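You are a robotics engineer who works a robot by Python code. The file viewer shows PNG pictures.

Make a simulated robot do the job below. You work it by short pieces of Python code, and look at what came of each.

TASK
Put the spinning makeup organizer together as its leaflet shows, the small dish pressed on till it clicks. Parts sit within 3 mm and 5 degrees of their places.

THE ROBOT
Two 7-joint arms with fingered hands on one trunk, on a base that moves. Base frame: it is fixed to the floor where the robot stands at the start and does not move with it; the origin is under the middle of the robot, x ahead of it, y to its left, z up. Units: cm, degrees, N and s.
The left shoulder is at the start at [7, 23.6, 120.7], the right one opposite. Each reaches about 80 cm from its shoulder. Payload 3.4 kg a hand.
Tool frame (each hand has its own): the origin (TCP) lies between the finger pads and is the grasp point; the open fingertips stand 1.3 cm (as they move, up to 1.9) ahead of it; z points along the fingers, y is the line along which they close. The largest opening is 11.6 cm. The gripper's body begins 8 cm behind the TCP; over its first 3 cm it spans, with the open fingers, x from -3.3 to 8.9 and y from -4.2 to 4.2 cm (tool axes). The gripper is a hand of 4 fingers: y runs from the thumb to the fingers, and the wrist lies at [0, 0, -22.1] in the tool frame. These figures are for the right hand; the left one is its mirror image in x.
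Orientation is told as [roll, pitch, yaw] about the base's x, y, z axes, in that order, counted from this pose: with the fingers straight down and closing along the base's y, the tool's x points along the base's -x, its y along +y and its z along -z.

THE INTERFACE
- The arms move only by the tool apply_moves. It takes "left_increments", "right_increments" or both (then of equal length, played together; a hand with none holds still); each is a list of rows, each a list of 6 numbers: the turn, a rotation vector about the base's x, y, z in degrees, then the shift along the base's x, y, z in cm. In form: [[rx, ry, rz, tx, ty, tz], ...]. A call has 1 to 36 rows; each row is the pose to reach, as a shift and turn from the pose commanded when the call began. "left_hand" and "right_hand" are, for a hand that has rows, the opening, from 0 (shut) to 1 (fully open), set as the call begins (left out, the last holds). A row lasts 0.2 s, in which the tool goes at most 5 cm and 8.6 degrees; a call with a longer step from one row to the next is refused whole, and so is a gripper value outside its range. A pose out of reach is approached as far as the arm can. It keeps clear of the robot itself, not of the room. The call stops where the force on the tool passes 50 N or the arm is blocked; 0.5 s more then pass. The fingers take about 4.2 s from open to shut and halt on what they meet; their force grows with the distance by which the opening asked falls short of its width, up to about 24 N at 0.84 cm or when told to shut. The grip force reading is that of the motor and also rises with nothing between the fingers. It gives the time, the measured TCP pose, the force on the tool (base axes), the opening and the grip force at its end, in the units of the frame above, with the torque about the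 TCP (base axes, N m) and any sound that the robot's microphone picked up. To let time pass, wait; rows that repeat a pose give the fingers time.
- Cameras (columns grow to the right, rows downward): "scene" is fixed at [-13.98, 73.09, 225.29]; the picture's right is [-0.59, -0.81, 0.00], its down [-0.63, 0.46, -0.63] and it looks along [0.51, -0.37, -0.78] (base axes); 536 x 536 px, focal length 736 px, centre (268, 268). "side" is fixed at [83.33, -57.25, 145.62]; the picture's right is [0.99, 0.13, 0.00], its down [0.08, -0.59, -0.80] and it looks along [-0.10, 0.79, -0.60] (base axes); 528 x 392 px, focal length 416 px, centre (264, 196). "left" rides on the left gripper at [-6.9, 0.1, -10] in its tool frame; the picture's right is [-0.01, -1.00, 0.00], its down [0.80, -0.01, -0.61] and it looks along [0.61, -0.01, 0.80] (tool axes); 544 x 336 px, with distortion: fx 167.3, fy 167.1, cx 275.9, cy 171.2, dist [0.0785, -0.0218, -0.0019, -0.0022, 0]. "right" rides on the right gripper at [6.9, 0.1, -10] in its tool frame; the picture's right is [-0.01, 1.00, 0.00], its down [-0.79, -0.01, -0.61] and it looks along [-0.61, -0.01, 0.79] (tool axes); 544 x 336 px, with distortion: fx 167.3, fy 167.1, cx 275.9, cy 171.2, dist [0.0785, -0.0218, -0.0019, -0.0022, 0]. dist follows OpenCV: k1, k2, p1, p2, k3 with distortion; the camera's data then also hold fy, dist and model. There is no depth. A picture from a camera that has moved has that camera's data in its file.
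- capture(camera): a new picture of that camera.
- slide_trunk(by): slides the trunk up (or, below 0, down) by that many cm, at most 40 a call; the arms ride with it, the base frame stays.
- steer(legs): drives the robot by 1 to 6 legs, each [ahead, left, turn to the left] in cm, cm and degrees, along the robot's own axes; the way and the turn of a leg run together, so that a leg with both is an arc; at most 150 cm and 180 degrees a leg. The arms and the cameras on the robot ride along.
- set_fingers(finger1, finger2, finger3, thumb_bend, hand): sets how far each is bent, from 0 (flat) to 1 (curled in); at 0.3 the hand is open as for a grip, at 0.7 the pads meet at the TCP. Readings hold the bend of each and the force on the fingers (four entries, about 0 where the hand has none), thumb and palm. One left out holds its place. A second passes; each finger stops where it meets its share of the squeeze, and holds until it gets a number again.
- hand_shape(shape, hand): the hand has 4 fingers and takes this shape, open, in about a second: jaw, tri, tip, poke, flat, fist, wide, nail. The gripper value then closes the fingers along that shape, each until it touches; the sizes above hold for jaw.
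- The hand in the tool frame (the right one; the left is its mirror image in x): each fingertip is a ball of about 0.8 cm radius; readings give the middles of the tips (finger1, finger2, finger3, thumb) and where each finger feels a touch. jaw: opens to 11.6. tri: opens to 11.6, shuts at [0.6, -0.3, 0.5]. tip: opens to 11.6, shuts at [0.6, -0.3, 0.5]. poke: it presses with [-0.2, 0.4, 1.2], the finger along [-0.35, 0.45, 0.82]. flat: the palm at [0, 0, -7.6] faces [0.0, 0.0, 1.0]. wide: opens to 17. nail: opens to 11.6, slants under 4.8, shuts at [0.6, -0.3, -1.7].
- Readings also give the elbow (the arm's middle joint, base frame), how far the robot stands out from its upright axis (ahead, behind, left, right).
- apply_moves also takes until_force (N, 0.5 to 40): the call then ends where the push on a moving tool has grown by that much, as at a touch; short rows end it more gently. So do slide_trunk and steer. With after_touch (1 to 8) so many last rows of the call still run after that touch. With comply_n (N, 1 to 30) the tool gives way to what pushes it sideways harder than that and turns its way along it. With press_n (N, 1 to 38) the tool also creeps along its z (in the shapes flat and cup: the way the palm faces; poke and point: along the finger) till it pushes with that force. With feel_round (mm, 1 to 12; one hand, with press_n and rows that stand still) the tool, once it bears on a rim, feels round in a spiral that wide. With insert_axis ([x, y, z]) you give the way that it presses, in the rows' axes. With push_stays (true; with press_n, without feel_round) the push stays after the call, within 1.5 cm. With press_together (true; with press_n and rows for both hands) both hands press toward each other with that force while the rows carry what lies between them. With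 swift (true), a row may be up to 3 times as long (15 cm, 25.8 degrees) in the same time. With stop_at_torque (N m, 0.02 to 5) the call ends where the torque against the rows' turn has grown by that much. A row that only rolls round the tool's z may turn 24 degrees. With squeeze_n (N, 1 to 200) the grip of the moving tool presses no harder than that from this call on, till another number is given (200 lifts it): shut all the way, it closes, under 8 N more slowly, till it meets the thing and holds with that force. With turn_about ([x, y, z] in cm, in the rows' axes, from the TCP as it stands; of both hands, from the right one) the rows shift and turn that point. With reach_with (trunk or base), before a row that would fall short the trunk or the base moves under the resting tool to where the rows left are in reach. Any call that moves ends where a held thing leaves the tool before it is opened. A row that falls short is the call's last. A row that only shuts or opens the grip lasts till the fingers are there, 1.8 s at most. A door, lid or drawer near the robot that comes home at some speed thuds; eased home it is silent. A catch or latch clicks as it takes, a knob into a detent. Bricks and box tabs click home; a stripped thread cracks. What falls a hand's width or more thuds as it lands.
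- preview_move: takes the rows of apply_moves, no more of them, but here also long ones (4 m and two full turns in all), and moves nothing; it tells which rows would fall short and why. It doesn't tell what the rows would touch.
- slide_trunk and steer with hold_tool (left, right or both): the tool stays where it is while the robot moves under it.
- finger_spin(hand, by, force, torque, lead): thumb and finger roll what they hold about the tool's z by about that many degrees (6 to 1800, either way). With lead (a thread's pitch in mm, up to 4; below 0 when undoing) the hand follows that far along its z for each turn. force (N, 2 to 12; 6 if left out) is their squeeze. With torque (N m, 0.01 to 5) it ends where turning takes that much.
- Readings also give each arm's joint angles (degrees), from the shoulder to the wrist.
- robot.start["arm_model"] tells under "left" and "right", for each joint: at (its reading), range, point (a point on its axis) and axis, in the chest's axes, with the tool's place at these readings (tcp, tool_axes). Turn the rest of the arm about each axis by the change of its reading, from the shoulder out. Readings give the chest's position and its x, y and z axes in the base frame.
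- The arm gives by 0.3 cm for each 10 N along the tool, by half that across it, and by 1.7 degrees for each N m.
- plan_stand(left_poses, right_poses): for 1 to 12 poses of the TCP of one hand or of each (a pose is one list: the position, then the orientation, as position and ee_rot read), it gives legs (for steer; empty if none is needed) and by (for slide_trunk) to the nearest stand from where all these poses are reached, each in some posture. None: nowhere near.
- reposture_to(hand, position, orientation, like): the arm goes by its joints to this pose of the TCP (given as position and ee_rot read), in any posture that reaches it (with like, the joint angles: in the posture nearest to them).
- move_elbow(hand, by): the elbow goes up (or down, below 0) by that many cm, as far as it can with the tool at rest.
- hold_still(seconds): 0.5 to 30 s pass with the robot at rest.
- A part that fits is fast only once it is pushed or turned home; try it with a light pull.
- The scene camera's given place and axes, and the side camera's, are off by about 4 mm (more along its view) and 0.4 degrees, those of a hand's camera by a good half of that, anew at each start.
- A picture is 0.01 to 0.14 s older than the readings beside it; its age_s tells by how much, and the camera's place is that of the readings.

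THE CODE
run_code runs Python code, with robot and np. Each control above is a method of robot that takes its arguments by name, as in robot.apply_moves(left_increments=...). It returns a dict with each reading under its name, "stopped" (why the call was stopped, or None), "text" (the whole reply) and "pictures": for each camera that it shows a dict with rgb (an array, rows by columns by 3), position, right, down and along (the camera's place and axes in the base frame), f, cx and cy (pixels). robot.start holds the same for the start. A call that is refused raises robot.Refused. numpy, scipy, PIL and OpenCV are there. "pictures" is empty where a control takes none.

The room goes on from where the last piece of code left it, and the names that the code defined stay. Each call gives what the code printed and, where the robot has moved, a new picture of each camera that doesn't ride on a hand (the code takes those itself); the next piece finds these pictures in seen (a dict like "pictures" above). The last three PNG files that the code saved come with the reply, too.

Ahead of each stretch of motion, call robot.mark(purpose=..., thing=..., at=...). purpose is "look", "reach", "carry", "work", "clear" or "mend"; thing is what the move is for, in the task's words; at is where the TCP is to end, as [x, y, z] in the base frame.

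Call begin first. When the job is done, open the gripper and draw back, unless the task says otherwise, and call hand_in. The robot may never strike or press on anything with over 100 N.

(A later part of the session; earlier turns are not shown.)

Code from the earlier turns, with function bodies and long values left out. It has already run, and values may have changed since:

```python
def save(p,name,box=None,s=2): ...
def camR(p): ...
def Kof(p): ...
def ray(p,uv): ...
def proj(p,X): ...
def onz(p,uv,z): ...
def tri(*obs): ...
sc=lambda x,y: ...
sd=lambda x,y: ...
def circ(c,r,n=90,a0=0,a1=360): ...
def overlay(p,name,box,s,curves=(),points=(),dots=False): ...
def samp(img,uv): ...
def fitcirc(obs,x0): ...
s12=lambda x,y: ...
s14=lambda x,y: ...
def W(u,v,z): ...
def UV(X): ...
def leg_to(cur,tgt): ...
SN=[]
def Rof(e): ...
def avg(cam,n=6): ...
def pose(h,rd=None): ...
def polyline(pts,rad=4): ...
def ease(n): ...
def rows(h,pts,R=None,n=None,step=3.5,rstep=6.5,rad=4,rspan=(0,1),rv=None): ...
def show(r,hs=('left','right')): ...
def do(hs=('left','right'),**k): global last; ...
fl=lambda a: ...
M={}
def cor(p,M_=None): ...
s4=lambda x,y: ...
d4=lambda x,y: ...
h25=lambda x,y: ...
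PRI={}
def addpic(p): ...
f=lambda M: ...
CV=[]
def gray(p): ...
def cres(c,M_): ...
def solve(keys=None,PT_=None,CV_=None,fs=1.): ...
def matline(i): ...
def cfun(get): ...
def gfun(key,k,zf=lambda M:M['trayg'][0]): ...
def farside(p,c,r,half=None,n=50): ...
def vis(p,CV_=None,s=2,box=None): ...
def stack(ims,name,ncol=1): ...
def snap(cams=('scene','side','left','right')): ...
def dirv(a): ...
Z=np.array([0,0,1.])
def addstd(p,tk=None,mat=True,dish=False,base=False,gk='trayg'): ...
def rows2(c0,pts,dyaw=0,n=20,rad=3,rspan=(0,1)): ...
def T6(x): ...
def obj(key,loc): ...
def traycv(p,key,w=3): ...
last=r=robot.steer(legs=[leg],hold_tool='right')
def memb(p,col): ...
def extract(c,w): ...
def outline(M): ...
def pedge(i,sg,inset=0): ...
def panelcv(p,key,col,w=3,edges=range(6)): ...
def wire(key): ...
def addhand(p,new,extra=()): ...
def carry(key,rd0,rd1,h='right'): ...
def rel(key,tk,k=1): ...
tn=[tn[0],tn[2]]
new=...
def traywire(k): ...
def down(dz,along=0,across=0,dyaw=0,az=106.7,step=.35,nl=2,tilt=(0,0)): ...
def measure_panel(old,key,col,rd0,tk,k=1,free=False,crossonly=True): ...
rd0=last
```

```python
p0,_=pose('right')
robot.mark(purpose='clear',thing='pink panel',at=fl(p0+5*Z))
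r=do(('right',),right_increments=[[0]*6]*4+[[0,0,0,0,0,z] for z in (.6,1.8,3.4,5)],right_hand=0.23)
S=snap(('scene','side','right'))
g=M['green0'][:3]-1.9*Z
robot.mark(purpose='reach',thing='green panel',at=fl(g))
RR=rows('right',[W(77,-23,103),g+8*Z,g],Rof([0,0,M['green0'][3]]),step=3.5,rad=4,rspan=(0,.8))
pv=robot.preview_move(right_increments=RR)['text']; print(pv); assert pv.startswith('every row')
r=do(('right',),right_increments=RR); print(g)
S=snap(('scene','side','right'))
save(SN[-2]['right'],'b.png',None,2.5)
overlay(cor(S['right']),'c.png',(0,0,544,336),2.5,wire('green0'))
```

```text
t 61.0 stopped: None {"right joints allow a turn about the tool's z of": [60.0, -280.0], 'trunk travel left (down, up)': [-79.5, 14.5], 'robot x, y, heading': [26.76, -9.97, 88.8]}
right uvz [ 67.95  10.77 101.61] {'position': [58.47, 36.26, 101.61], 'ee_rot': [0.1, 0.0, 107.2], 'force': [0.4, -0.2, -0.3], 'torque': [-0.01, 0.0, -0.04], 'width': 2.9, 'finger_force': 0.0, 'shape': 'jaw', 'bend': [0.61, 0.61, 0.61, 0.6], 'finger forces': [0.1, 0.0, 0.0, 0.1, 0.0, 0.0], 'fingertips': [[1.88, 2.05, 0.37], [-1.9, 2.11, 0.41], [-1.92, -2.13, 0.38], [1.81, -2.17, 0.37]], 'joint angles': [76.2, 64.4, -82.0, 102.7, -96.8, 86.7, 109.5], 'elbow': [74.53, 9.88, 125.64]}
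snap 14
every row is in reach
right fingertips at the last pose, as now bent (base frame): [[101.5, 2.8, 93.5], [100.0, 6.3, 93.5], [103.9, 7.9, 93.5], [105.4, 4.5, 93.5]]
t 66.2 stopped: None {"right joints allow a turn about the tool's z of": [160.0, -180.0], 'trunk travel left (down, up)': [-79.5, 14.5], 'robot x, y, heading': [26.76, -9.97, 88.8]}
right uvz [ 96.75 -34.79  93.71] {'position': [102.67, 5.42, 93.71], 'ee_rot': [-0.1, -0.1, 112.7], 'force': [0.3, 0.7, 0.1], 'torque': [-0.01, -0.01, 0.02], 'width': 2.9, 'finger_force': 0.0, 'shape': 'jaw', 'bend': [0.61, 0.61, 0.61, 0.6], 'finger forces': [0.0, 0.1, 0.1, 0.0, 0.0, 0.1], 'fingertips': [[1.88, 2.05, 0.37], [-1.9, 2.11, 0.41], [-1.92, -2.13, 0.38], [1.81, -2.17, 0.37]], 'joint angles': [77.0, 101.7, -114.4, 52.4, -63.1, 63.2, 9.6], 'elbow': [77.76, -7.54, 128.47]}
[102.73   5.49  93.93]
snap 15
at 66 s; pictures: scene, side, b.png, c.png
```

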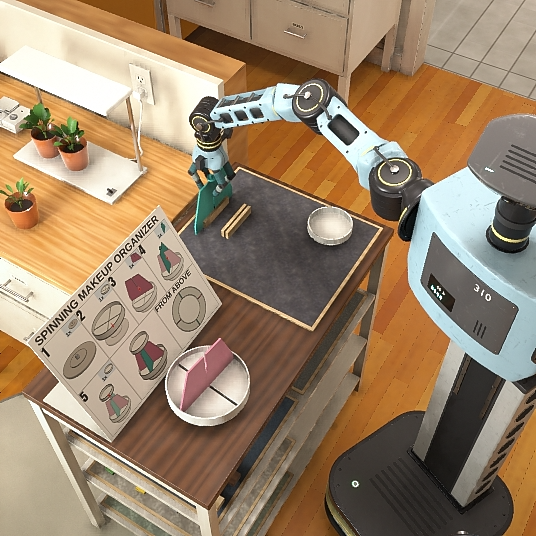

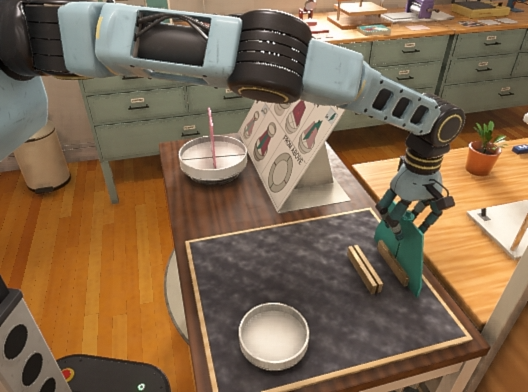

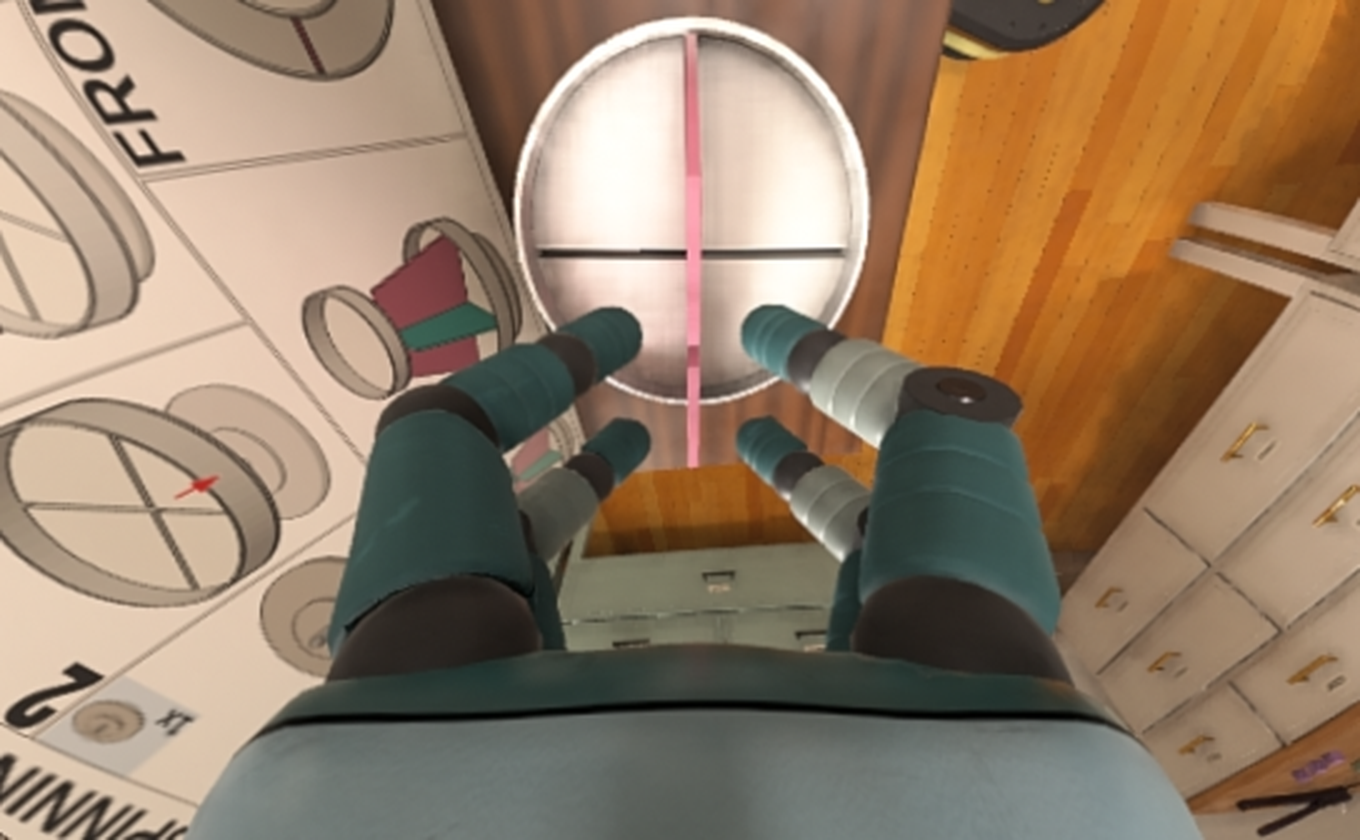

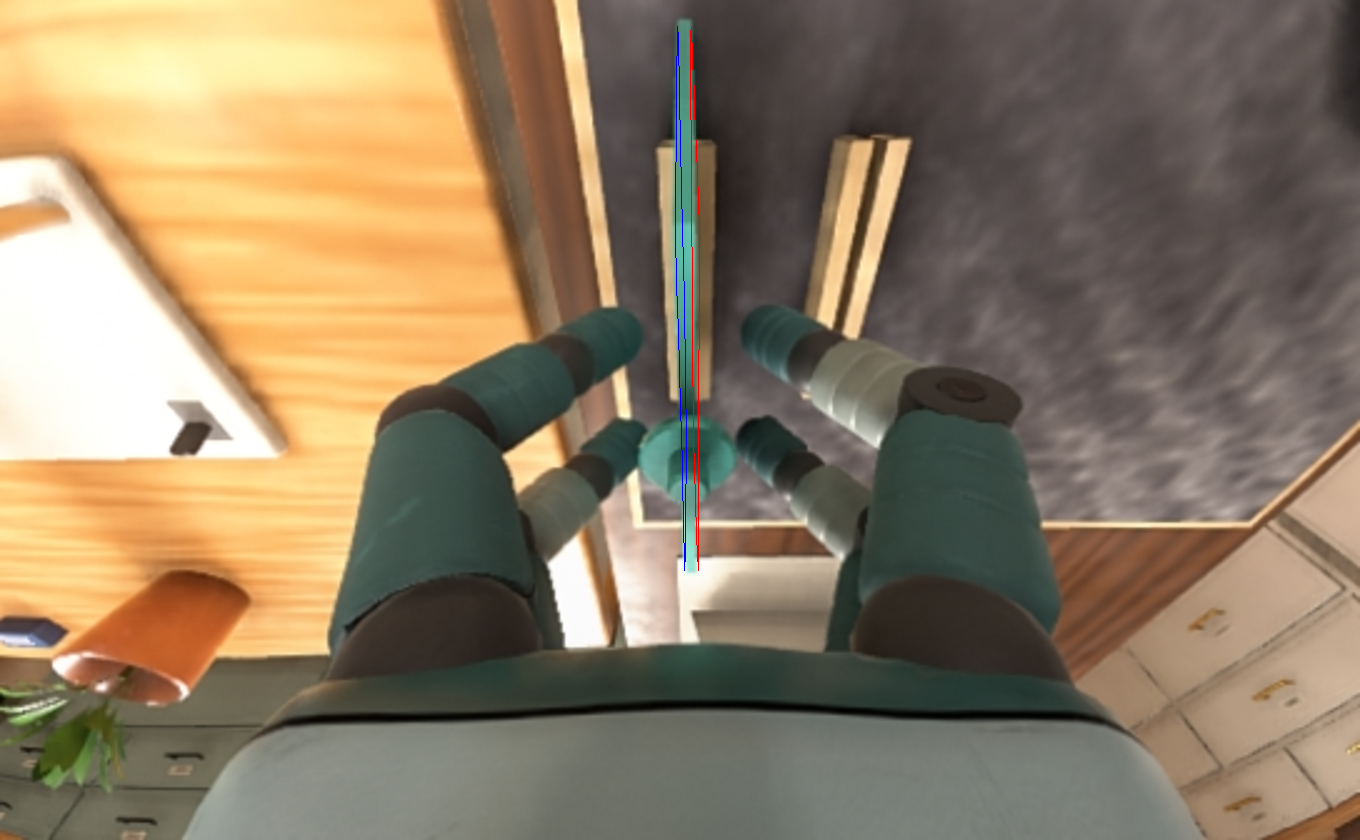

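```python
T=M['tray3']
M['pinkF']=np.r_[T[:2],98.75,T[3]+90,0,0]; PRI['pinkF']=(M['pinkF'].copy(),np.array([.2,.2,.15,.3,.1,1]))
p=SN[14]['right']; tn=traycv(p,'tray3',3); tn=[tn[0],tn[2]]; tn[-1]['ts']=np.linspace(0,2*np.pi,90); extract(tn[-1],3)
new=panelcv(p,'pinkF','pink',3,[0,1,5])+panelcv(SN[15]['scene'],'pinkF','pink',3,[0,1,5])+panelcv(SN[15]['side'],'pinkF','pink',3,[0,1,5])
addhand(p,tn+new,['pinkF']); print(M[p['id']],M['pinkF']); rel('pinkF','tray3'); CV.extend(tn+new)
RR=[[0,0,0,.08,.07,0]]*6
r=do(('right',),right_increments=RR,right_hand=0,squeeze_n=20)
S=snap(('right',)); rdg=last
assert min(np.array(r['right_finger forces'])[[0,1,2,4]])>8
p0,_=pose('right'); zc=p0[2]+(101-82.8)
tgt=np.r_[T[:2],p0[2]+(99.6-82.8)]
robot.mark(purpose='carry',thing='green panel',at=fl(np.r_[T[:2],96.7]))
RR=rows('right',[p0+9*Z,W(76,-20,zc),np.r_[T[:2],zc],tgt],Rof([0,0,T[3]+180.4]),step=3,rad=4.2,rspan=(.15,.88))
print(np.array(RR)[:6])
pv=robot.preview_move(right_increments=RR)['text']; print(pv); assert pv.startswith('every row')
r=do(('right',),right_increments=RR); print(tgt)
S=snap(('scene','side','right'))
save(S['right'],'c.png',None,2.5)
```

```text
[-0.06  0.06 -0.02  0.03  0.02  0.05] [ 58.44  36.16  98.65 106.65   0.    -0.19]
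  top [-0.03 -0.06 11.84]
  bot+ [ 8.49 -0.11 -1.22]
  bot- [-8.55 -0.09 -1.22]
  botmid [-0.03 -0.1  -1.22]
t 68.0 stopped: None {"right joints allow a turn about the tool's z of": [160.0, -180.0], 'trunk travel left (down, up)': [-79.5, 14.5], 'robot x, y, heading': [26.76, -9.97, 88.8]}
right uvz [ 96.89 -34.7   93.64] {'position': [102.76, 5.56, 93.64], 'ee_rot': [0.0, -0.1, 112.7], 'force': [0.6, -0.9, 0.1], 'mean force': [0.08, -0.1, -0.09], 'torque': [-0.04, 0.03, 0.01], 'width': 0.03, 'finger_force': 20.2, 'shape': 'jaw', 'bend': [0.7, 0.71, 0.71, 0.71], 'finger forces': [19.4, 18.6, 18.1, 0.1, 19.8, 0.0], 'fingertips': [[1.9, 0.66, 0.37], [-1.84, 0.75, 0.37], [-1.93, -0.68, 0.32], [1.8, -0.67, 0.41]], 'touch': [[1.86, 0.21, 0.38], [-1.95, 0.18, 0.42], [-1.89, -0.22, 0.44], [1.79, -0.21, 0.33]], 'joint angles': [77.1, 101.3, -114.6, 51.8, -62.7, 63.3, 9.3], 'elbow': [77.81, -7.19, 128.5]}
snap 16
[[-0.   -0.    0.    0.    0.    1.15]
 [-0.   -0.    0.    0.    0.    3.46]
 [-0.   -0.    0.   -0.15  0.03  6.33]
 [-0.   -0.    0.   -1.42  0.31  8.86]
 [-0.   -0.    3.41 -3.77  0.82 10.39]
 [-0.   -0.01  8.35 -6.42  1.4  11.37]]
every row is in reach
right fingertips at the last pose, as now bent (base frame): [[60.4, 35.9, 110.3], [56.8, 34.8, 110.3], [56.4, 36.1, 110.3], [59.9, 37.2, 110.3]]
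t 74.2 stopped: None {"right joints allow a turn about the tool's z of": [150.0, -190.0], 'trunk travel left (down, up)': [-79.5, 14.5], 'robot x, y, heading': [26.76, -9.97, 88.8]}
right uvz [ 67.86  10.52 110.88] {'position': [58.48, 35.99, 110.88], 'ee_rot': [0.0, -0.1, -163.2], 'force': [0.0, -0.2, -1.4], 'torque': [0.03, 0.03, -0.01], 'width': 0.02, 'finger_force': 19.7, 'shape': 'jaw', 'bend': [0.7, 0.71, 0.71, 0.71], 'finger forces': [19.4, 19.1, 19.0, 0.1, 19.5, 0.0], 'fingertips': [[1.9, 0.66, 0.37], [-1.84, 0.75, 0.37], [-1.93, -0.68, 0.32], [1.8, -0.67, 0.41]], 'touch': [[1.85, 0.2, 0.41], [-1.89, 0.17, 0.36], [-1.91, -0.23, 0.42], [1.73, -0.25, 0.4]], 'joint angles': [78.2, 63.8, -68.3, 103.5, -92.6, 101.8, 20.2], 'elbow': [74.14, 10.16, 127.25]}
[ 58.37  36.16 110.44]
snap 17
at 74 s; pictures: scene, side, c.png
```

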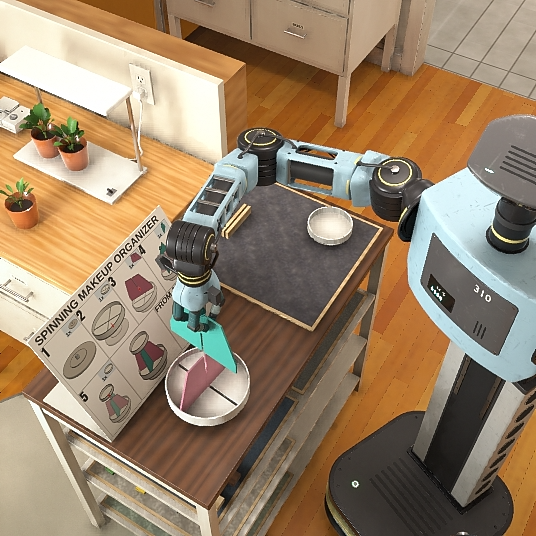

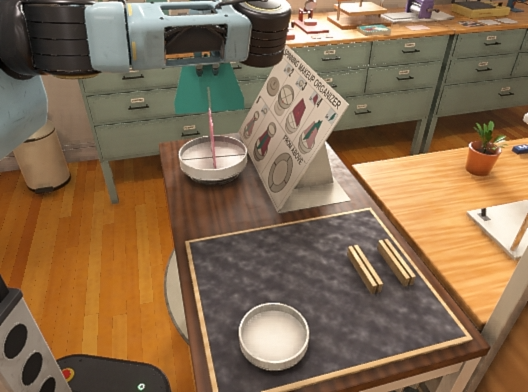

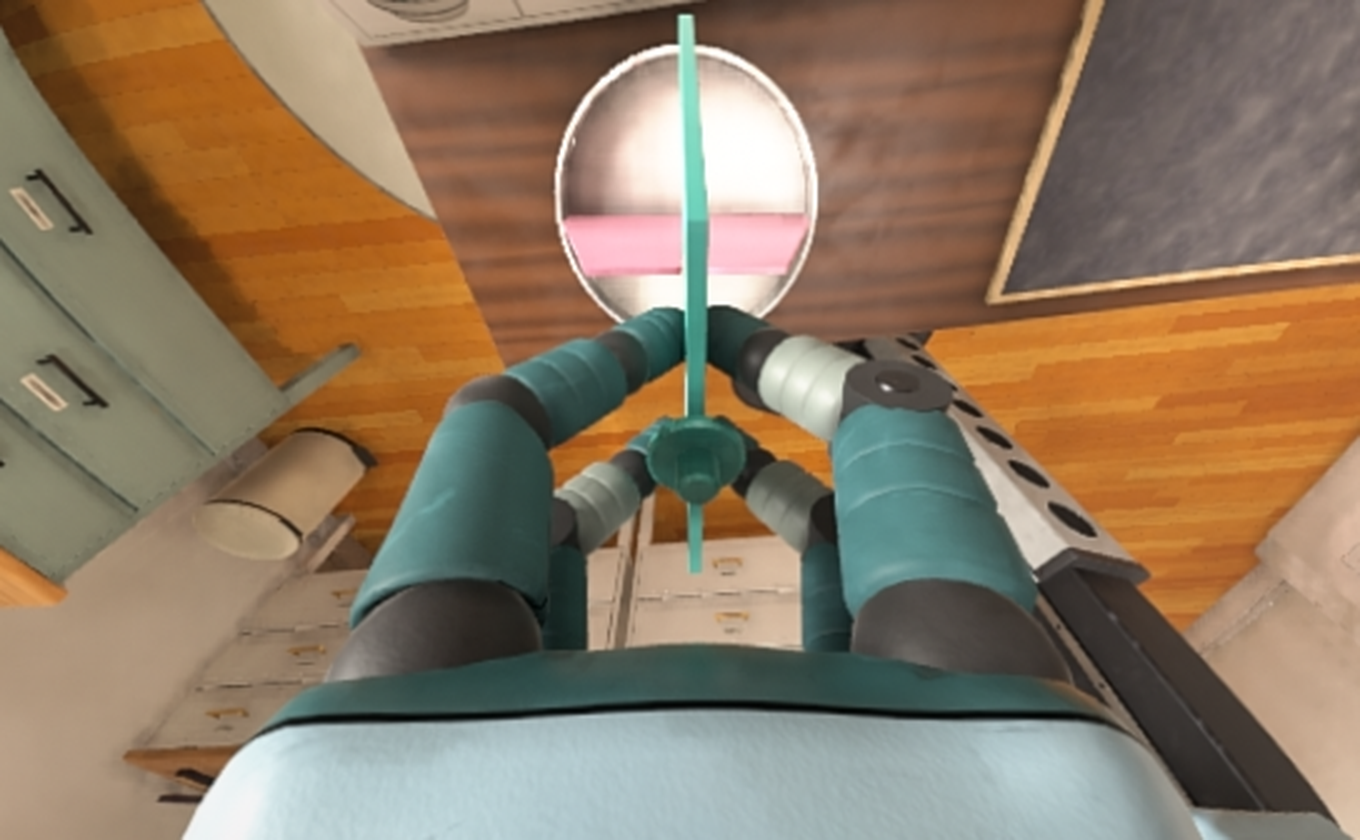

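```python
def measure_green(old,key,rd0,S=None,edges=(0,1,2,3,4,5)):
    S=S or snap(('scene','side','right'))
    M[key]=carry(old,rd0,last); print('pred',M[key]); rel(key,'tray3',2)
    PRI[key]=(M[key].copy(),np.array([.12,.12,.08,.5,.2,2]))
    p=S['right']; tn=[traycv(p,'tray3',3)[2]]; tn[-1]['ts']=np.linspace(0,2*np.pi,90); extract(tn[-1],3)
    new=[]
    for cam in ('scene','right'): new+=panelcv(S[cam],key,'green',3,edges=edges if cam!='right' else [0,4,5])
    addhand(p,tn+new,[key]); print(M[p['id']],M[key]); rel(key,'tray3',2)
    stack([vis(p,tn+new,4.5,(180,0,370,240)),overlay(cor(p),None,(180,0,370,240),4.5,wire(key)+traywire('tray3')+wire('pinkF'))],'a.png',2)
    stack([overlay(cor(S['side']),None,(165,55,260,195),8,wire(key)+traywire('tray3'),dots=True),overlay(cor(S['scene']),None,(160,300,260,435),8,wire(key)+traywire('tray3'),dots=True)],'b.png',2)
    return S
S=measure_green('green0','green1',rdg,SN[17])
save(S['side'],'c.png',(190,75,230,130),20)
```

```text
pred [  58.55   35.96  113.07 -163.31    0.05   -0.4 ]
  top [-0.1   0.25 26.25]
  bot+ [ 8.4   0.15 13.19]
  bot- [-8.64  0.16 13.21]
  botmid [-0.12  0.16 13.2 ]
[-0.08 -0.03  0.04 -0.    0.02  0.02] [  58.65   35.92  113.11 -163.53    0.04   -1.02]
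  top [-0.19  0.31 26.3 ]
  bot+ [ 8.32  0.04 13.25]
  bot- [-8.72  0.12 13.26]
  botmid [-0.2   0.08 13.25]
at 74 s; pictures: a.png, b.png, c.png
```

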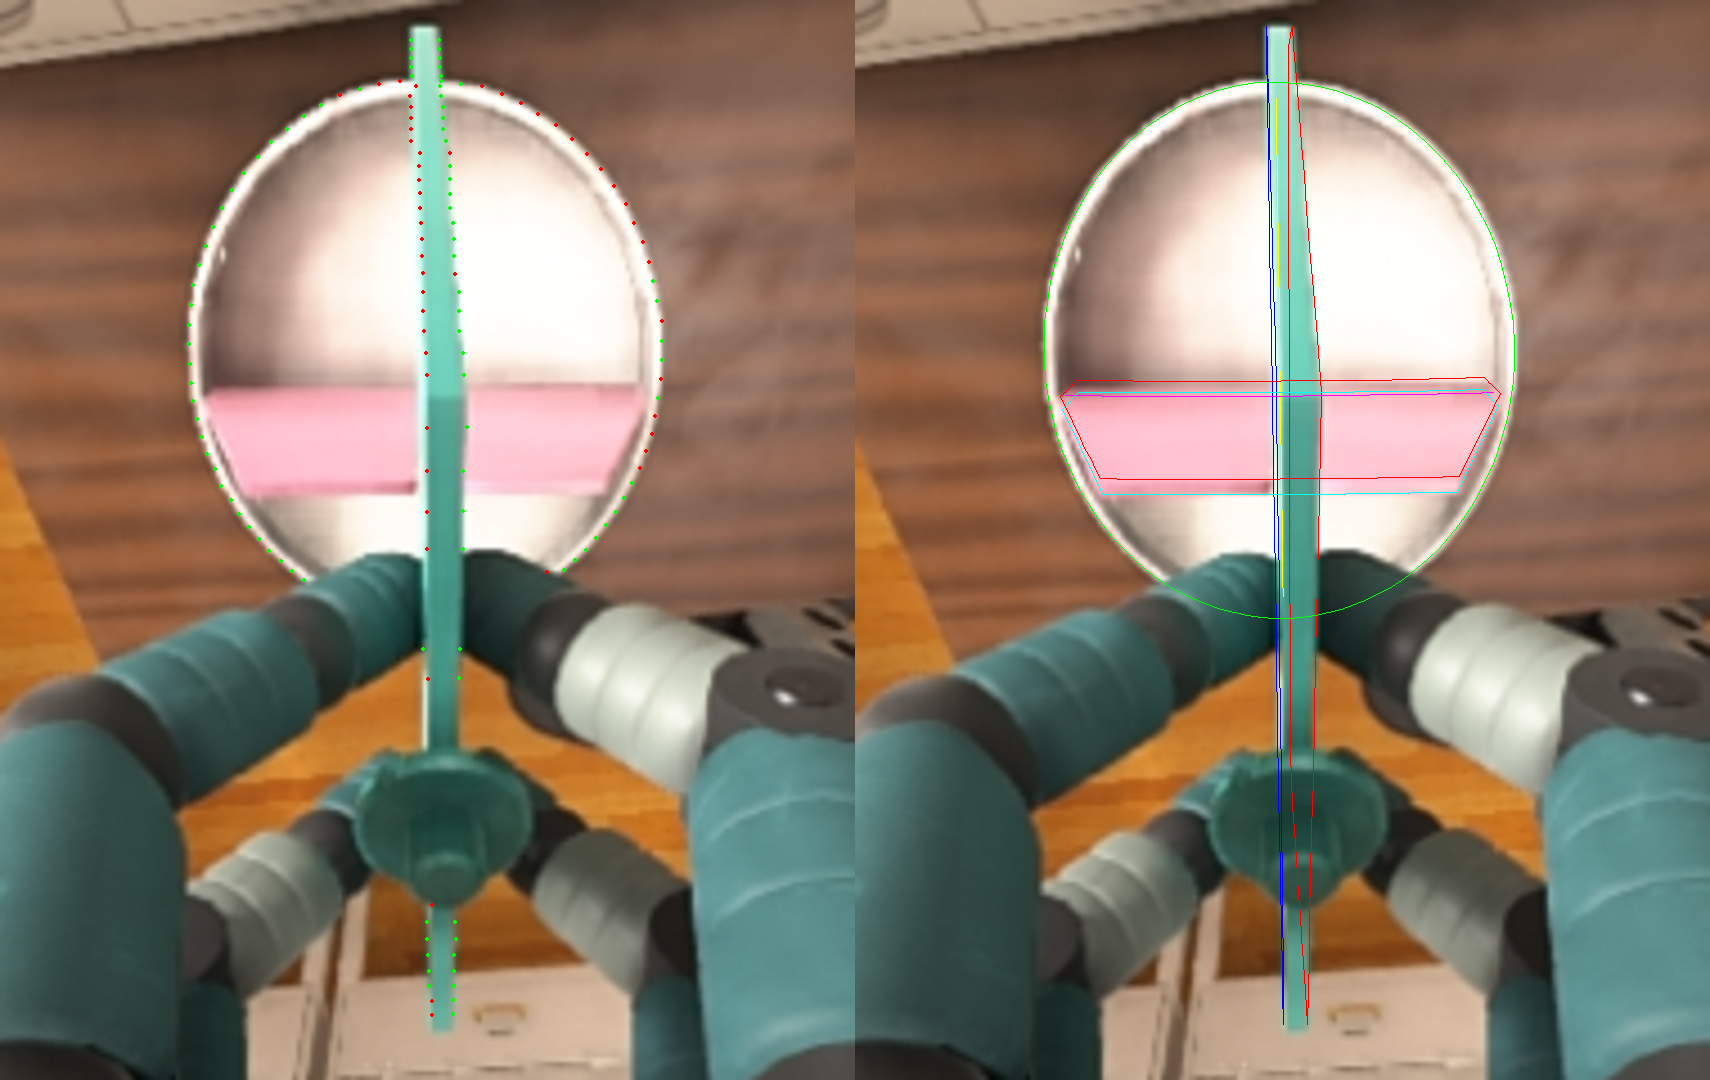

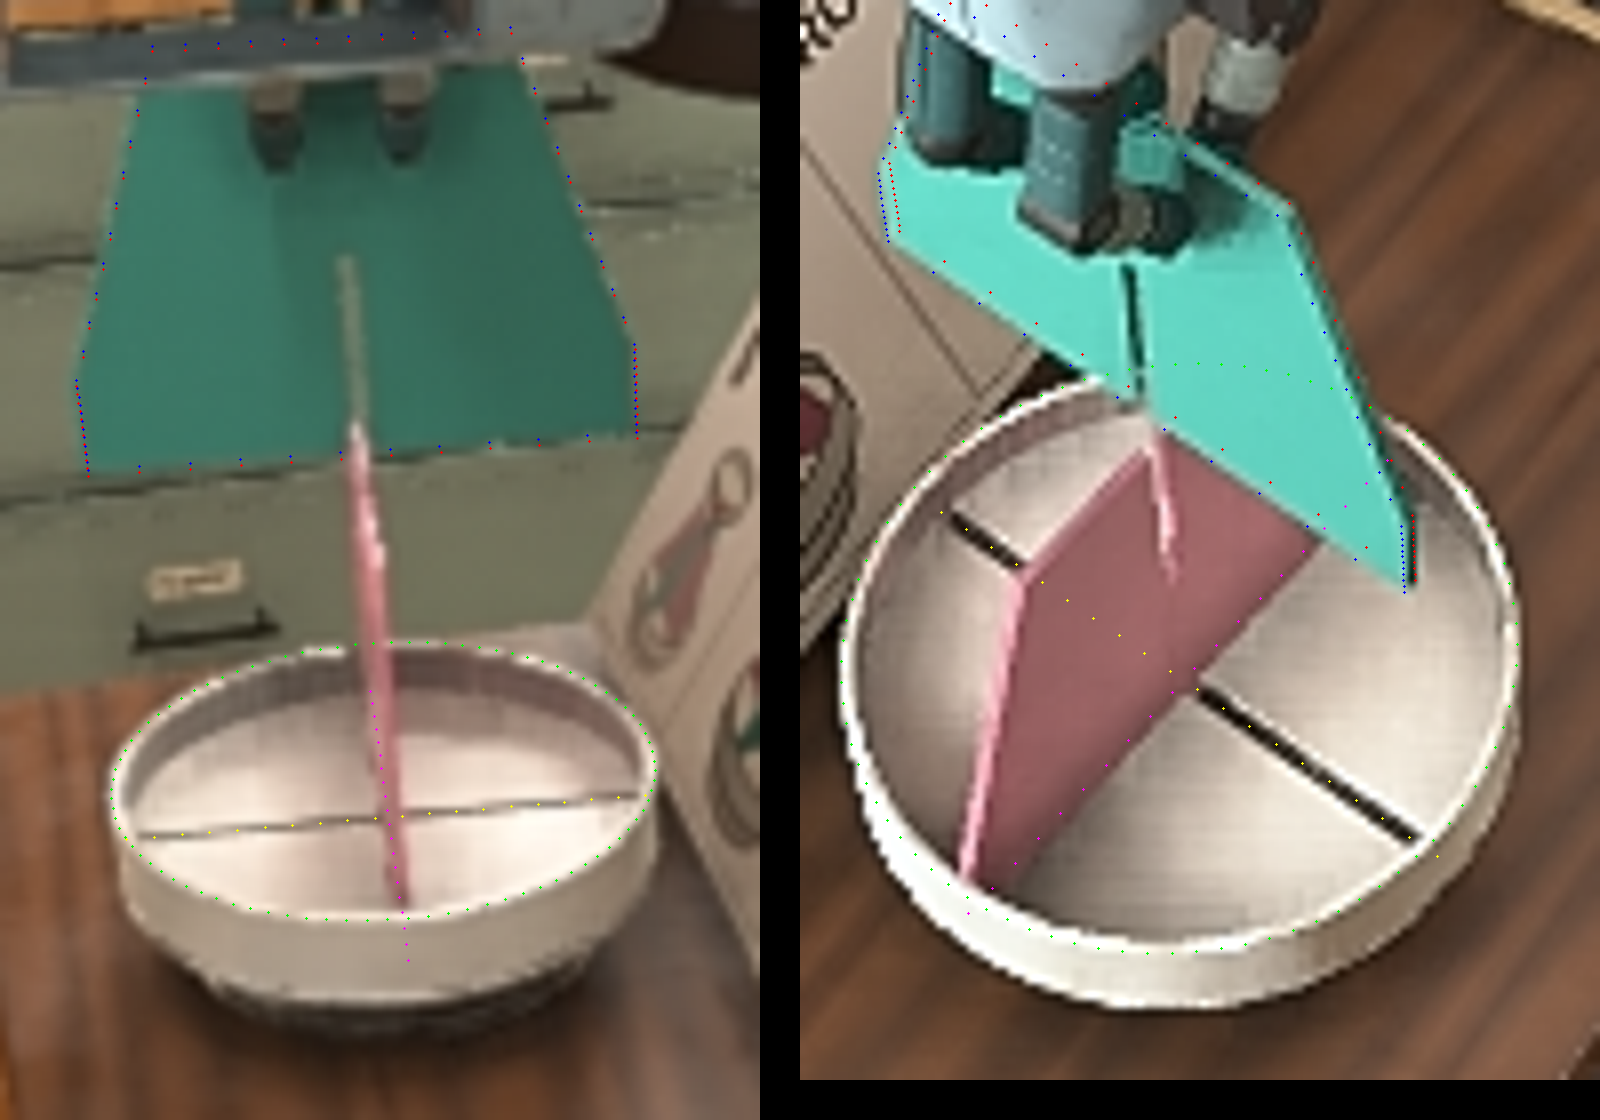

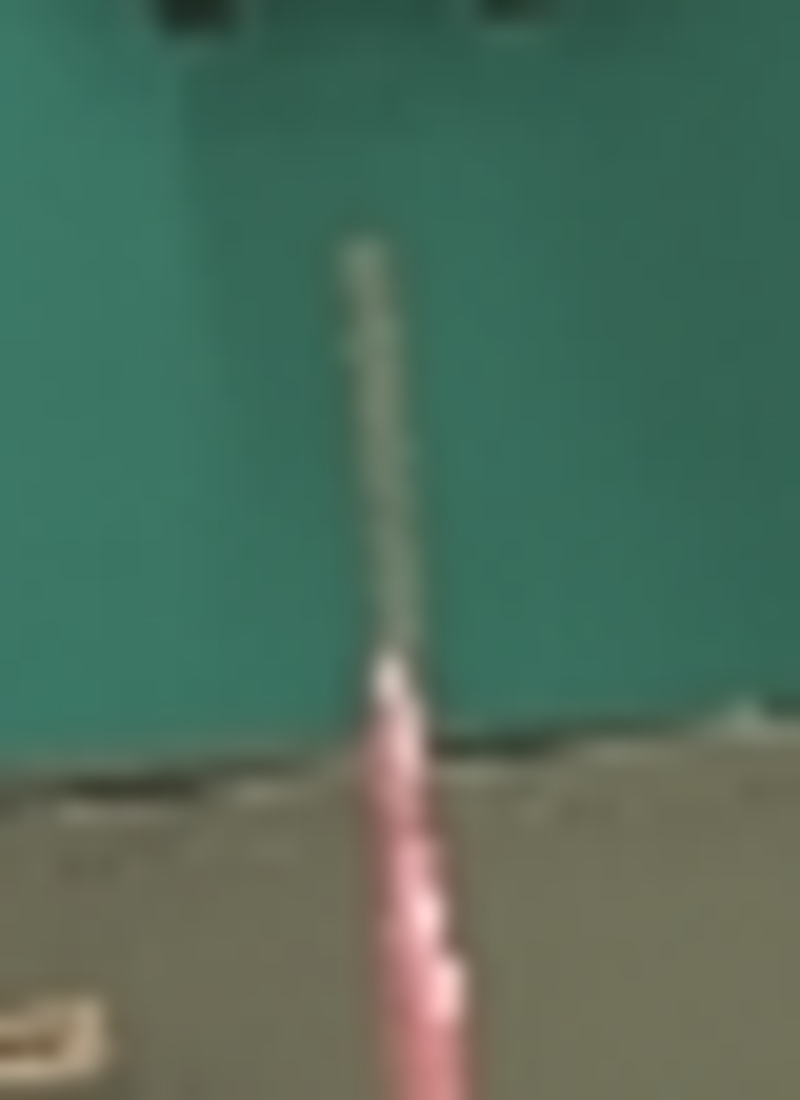

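```python
rd0=last
d=.13*dirv(196.7)-.19*dirv(286.7)
zs=np.r_[.3,.6,.9,1.2,1.5,1.8,2.2,np.arange(2.7,12.8,.5)]
RR=[fl(np.r_[0,0,.15*min(1,(i+1)/2),d*min(1,(i+1)/2)-z*Z]) for i,z in enumerate(zs)]
r=do(('right',),right_increments=RR,until_force=4)
S=measure_green('green1','green2',rd0,edges=(0,1,5))
```

```text
t 80.3 stopped: None {"right joints allow a turn about the tool's z of": [150.0, -190.0], 'trunk travel left (down, up)': [-79.5, 14.5], 'robot x, y, heading': [26.76, -9.97, 88.8]}
right uvz [67.87 10.72 97.94] {'position': [58.41, 36.18, 97.94], 'ee_rot': [0.1, -0.1, -163.2], 'force': [0.3, 0.2, -0.2], 'torque': [-0.01, 0.0, -0.01], 'width': 0.02, 'finger_force': 20.2, 'shape': 'jaw', 'bend': [0.7, 0.71, 0.71, 0.71], 'finger forces': [19.0, 19.2, 18.9, 0.1, 18.9, 0.0], 'fingertips': [[1.9, 0.66, 0.37], [-1.84, 0.75, 0.37], [-1.93, -0.68, 0.32], [1.8, -0.67, 0.41]], 'touch': [[1.88, 0.2, 0.36], [-1.9, 0.21, 0.38], [-1.94, -0.23, 0.37], [1.83, -0.18, 0.46]], 'joint angles': [65.0, 62.7, -74.6, 101.2, -102.5, 85.3, 19.2], 'elbow': [73.83, 9.91, 123.37]}
snap 18
pred [  58.58   36.12  100.17 -163.53    0.04   -0.92]
  top [-0.18  0.11 13.36]
  bot+ [ 8.33 -0.14  0.31]
  bot- [-8.71 -0.07  0.32]
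  botmid [-0.19 -0.1   0.31]
[-0.05  0.03  0.03  0.01  0.01  0.06] [  58.5    36.01  100.14 -163.52    0.04   -0.56]
  top [-0.07  0.19 13.33]
  bot+ [8.44 0.02 0.27]
  bot- [-8.6   0.09  0.28]
  botmid [-0.08  0.06  0.28]
at 80 s; pictures: scene, side, a.png, b.png
```

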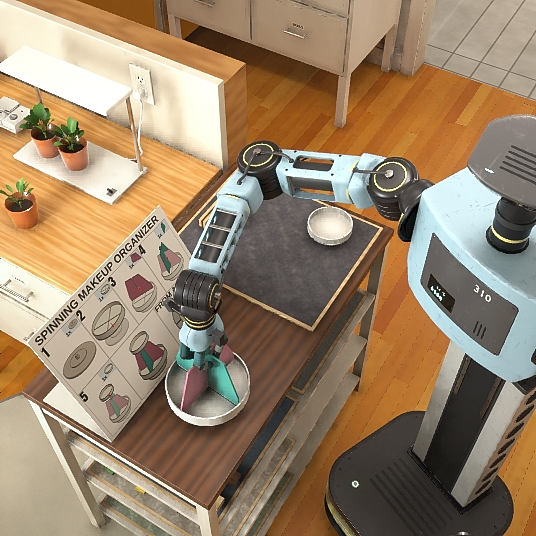

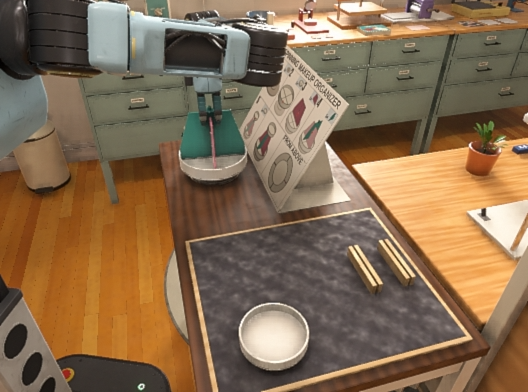

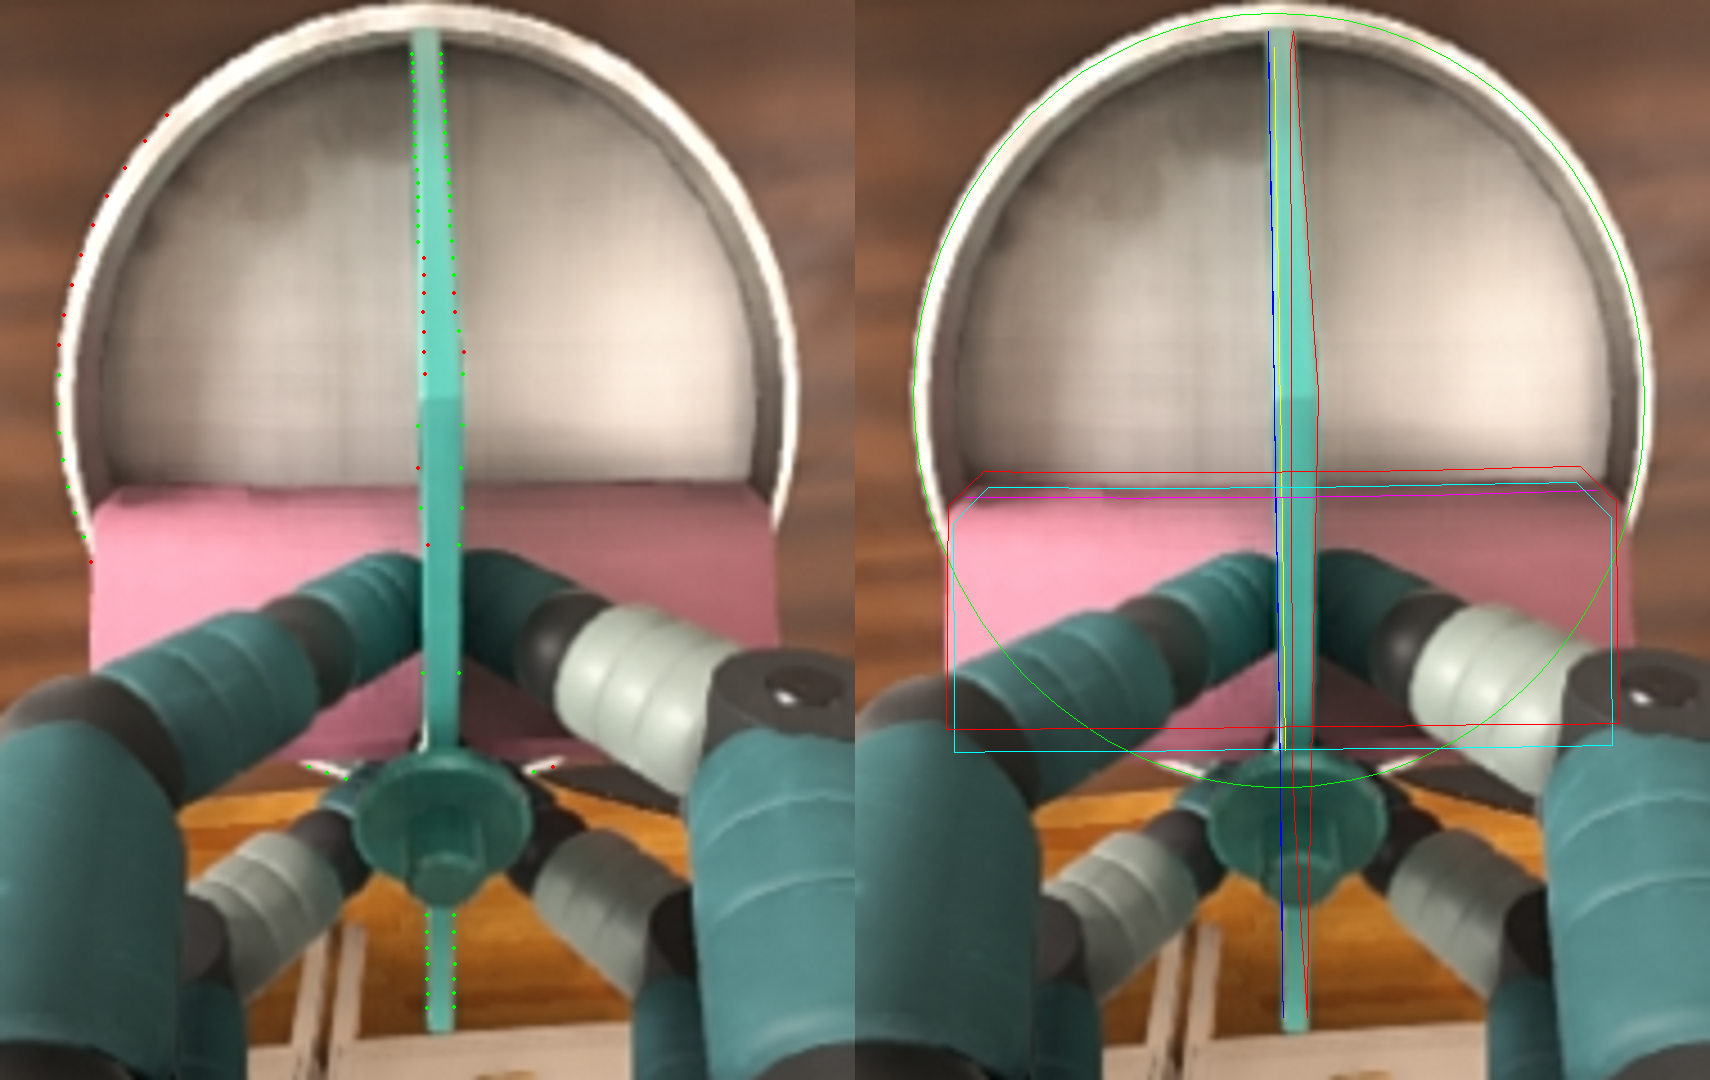

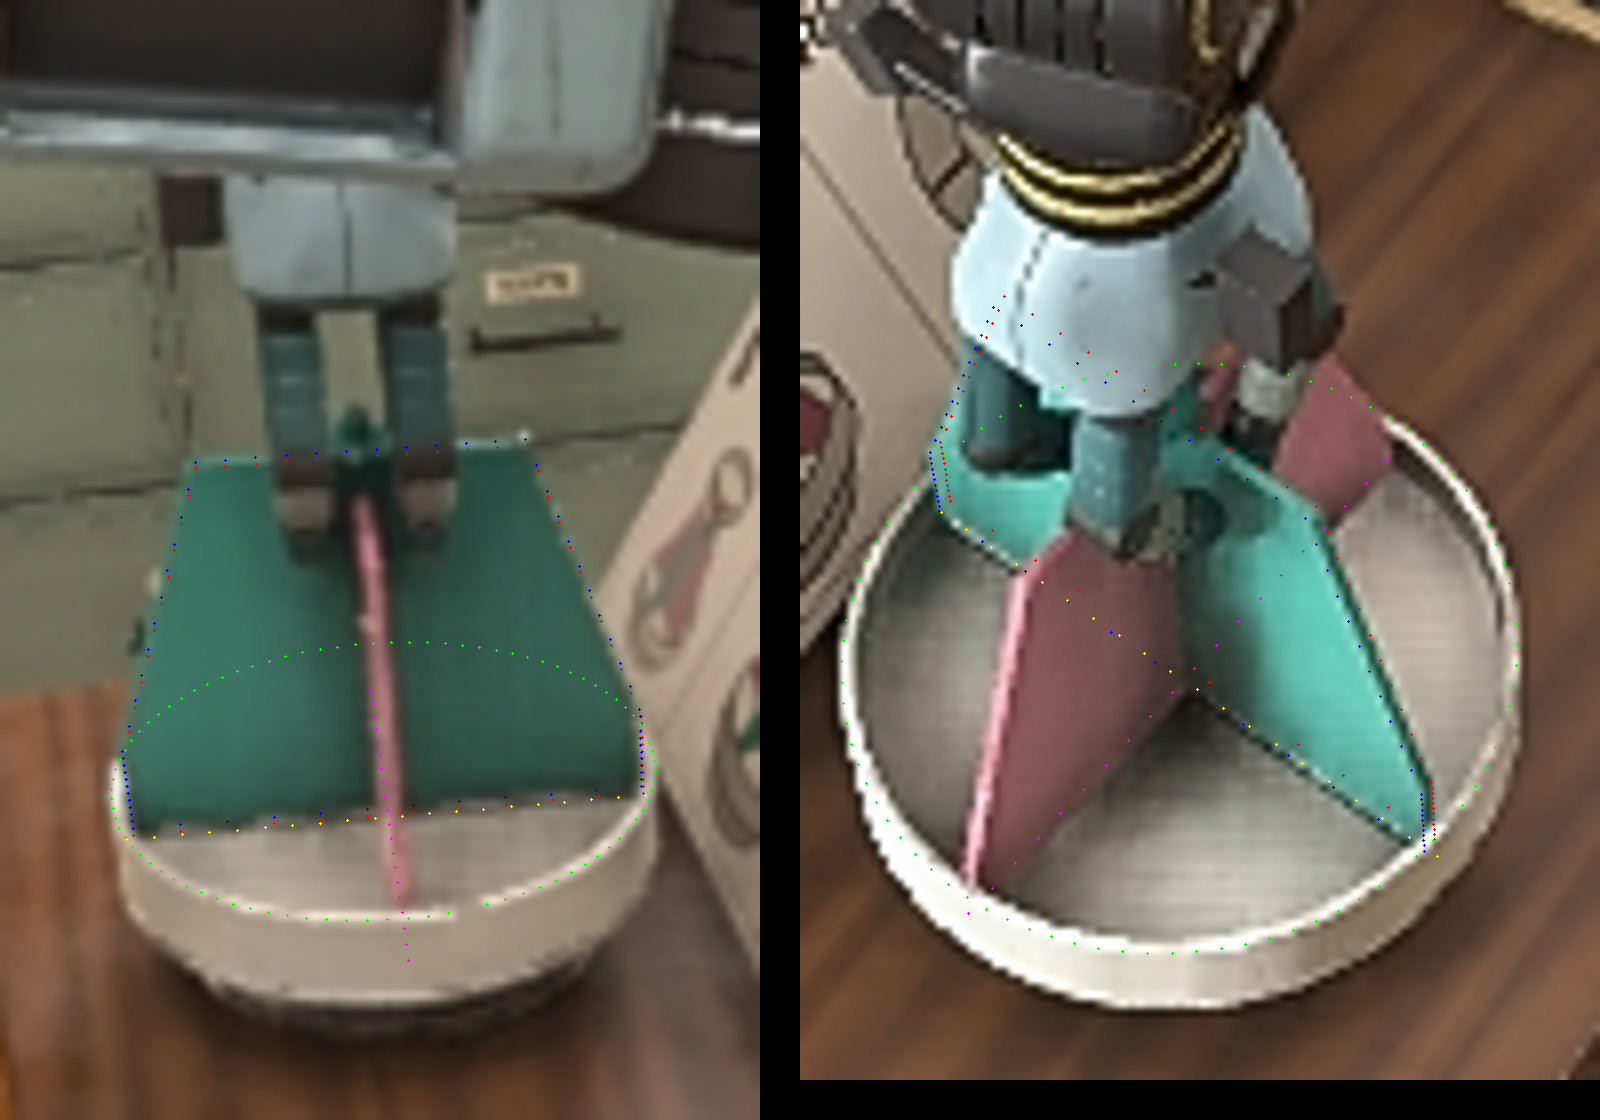

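```python
rd0=last
r=do(('right',),right_increments=down(2.2,0,0,.1,az=196.7,step=.18,nl=1),until_force=8)
S=snap(('scene','side','right'))
stack([overlay(S['side'],None,(165,95,260,195),8),overlay(S['scene'],None,(160,325,260,435),8)],'b.png',2)
save(S['right'],'a.png',(150,0,400,240),4)
```

```text
t 83.5 stopped: stopped in row 13 (right hand): the force on the tool changed by as much as was asked; the commanded pose now lies on the row's line, as far along as the tool got {"right joints allow a turn about the tool's z of": [150.0, -190.0], 'trunk travel left (down, up)': [-79.7, 14.3], 'robot x, y, heading': [26.75, -9.97, 88.8]}
right uvz [67.76 10.81 96.48] {'position': [58.28, 36.22, 96.48], 'ee_rot': [0.1, -0.1, -163.1], 'force': [0.1, 0.9, 1.8], 'torque': [-0.04, 0.0, 0.0], 'width': 0.02, 'finger_force': 19.9, 'shape': 'jaw', 'bend': [0.71, 0.71, 0.71, 0.71], 'finger forces': [19.2, 20.2, 19.5, 0.0, 19.5, 0.0], 'fingertips': [[1.9, 0.66, 0.37], [-1.84, 0.75, 0.37], [-1.93, -0.68, 0.32], [1.8, -0.67, 0.41]], 'touch': [[1.93, 0.14, 0.43], [-1.91, 0.24, 0.44], [-1.9, -0.19, 0.39], [1.8, -0.19, 0.33]], 'joint angles': [63.6, 61.9, -75.2, 99.9, -103.5, 83.6, 18.8], 'elbow': [73.78, 9.99, 122.91]}
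snap 19
at 83 s; pictures: scene, side, b.png, a.png
```

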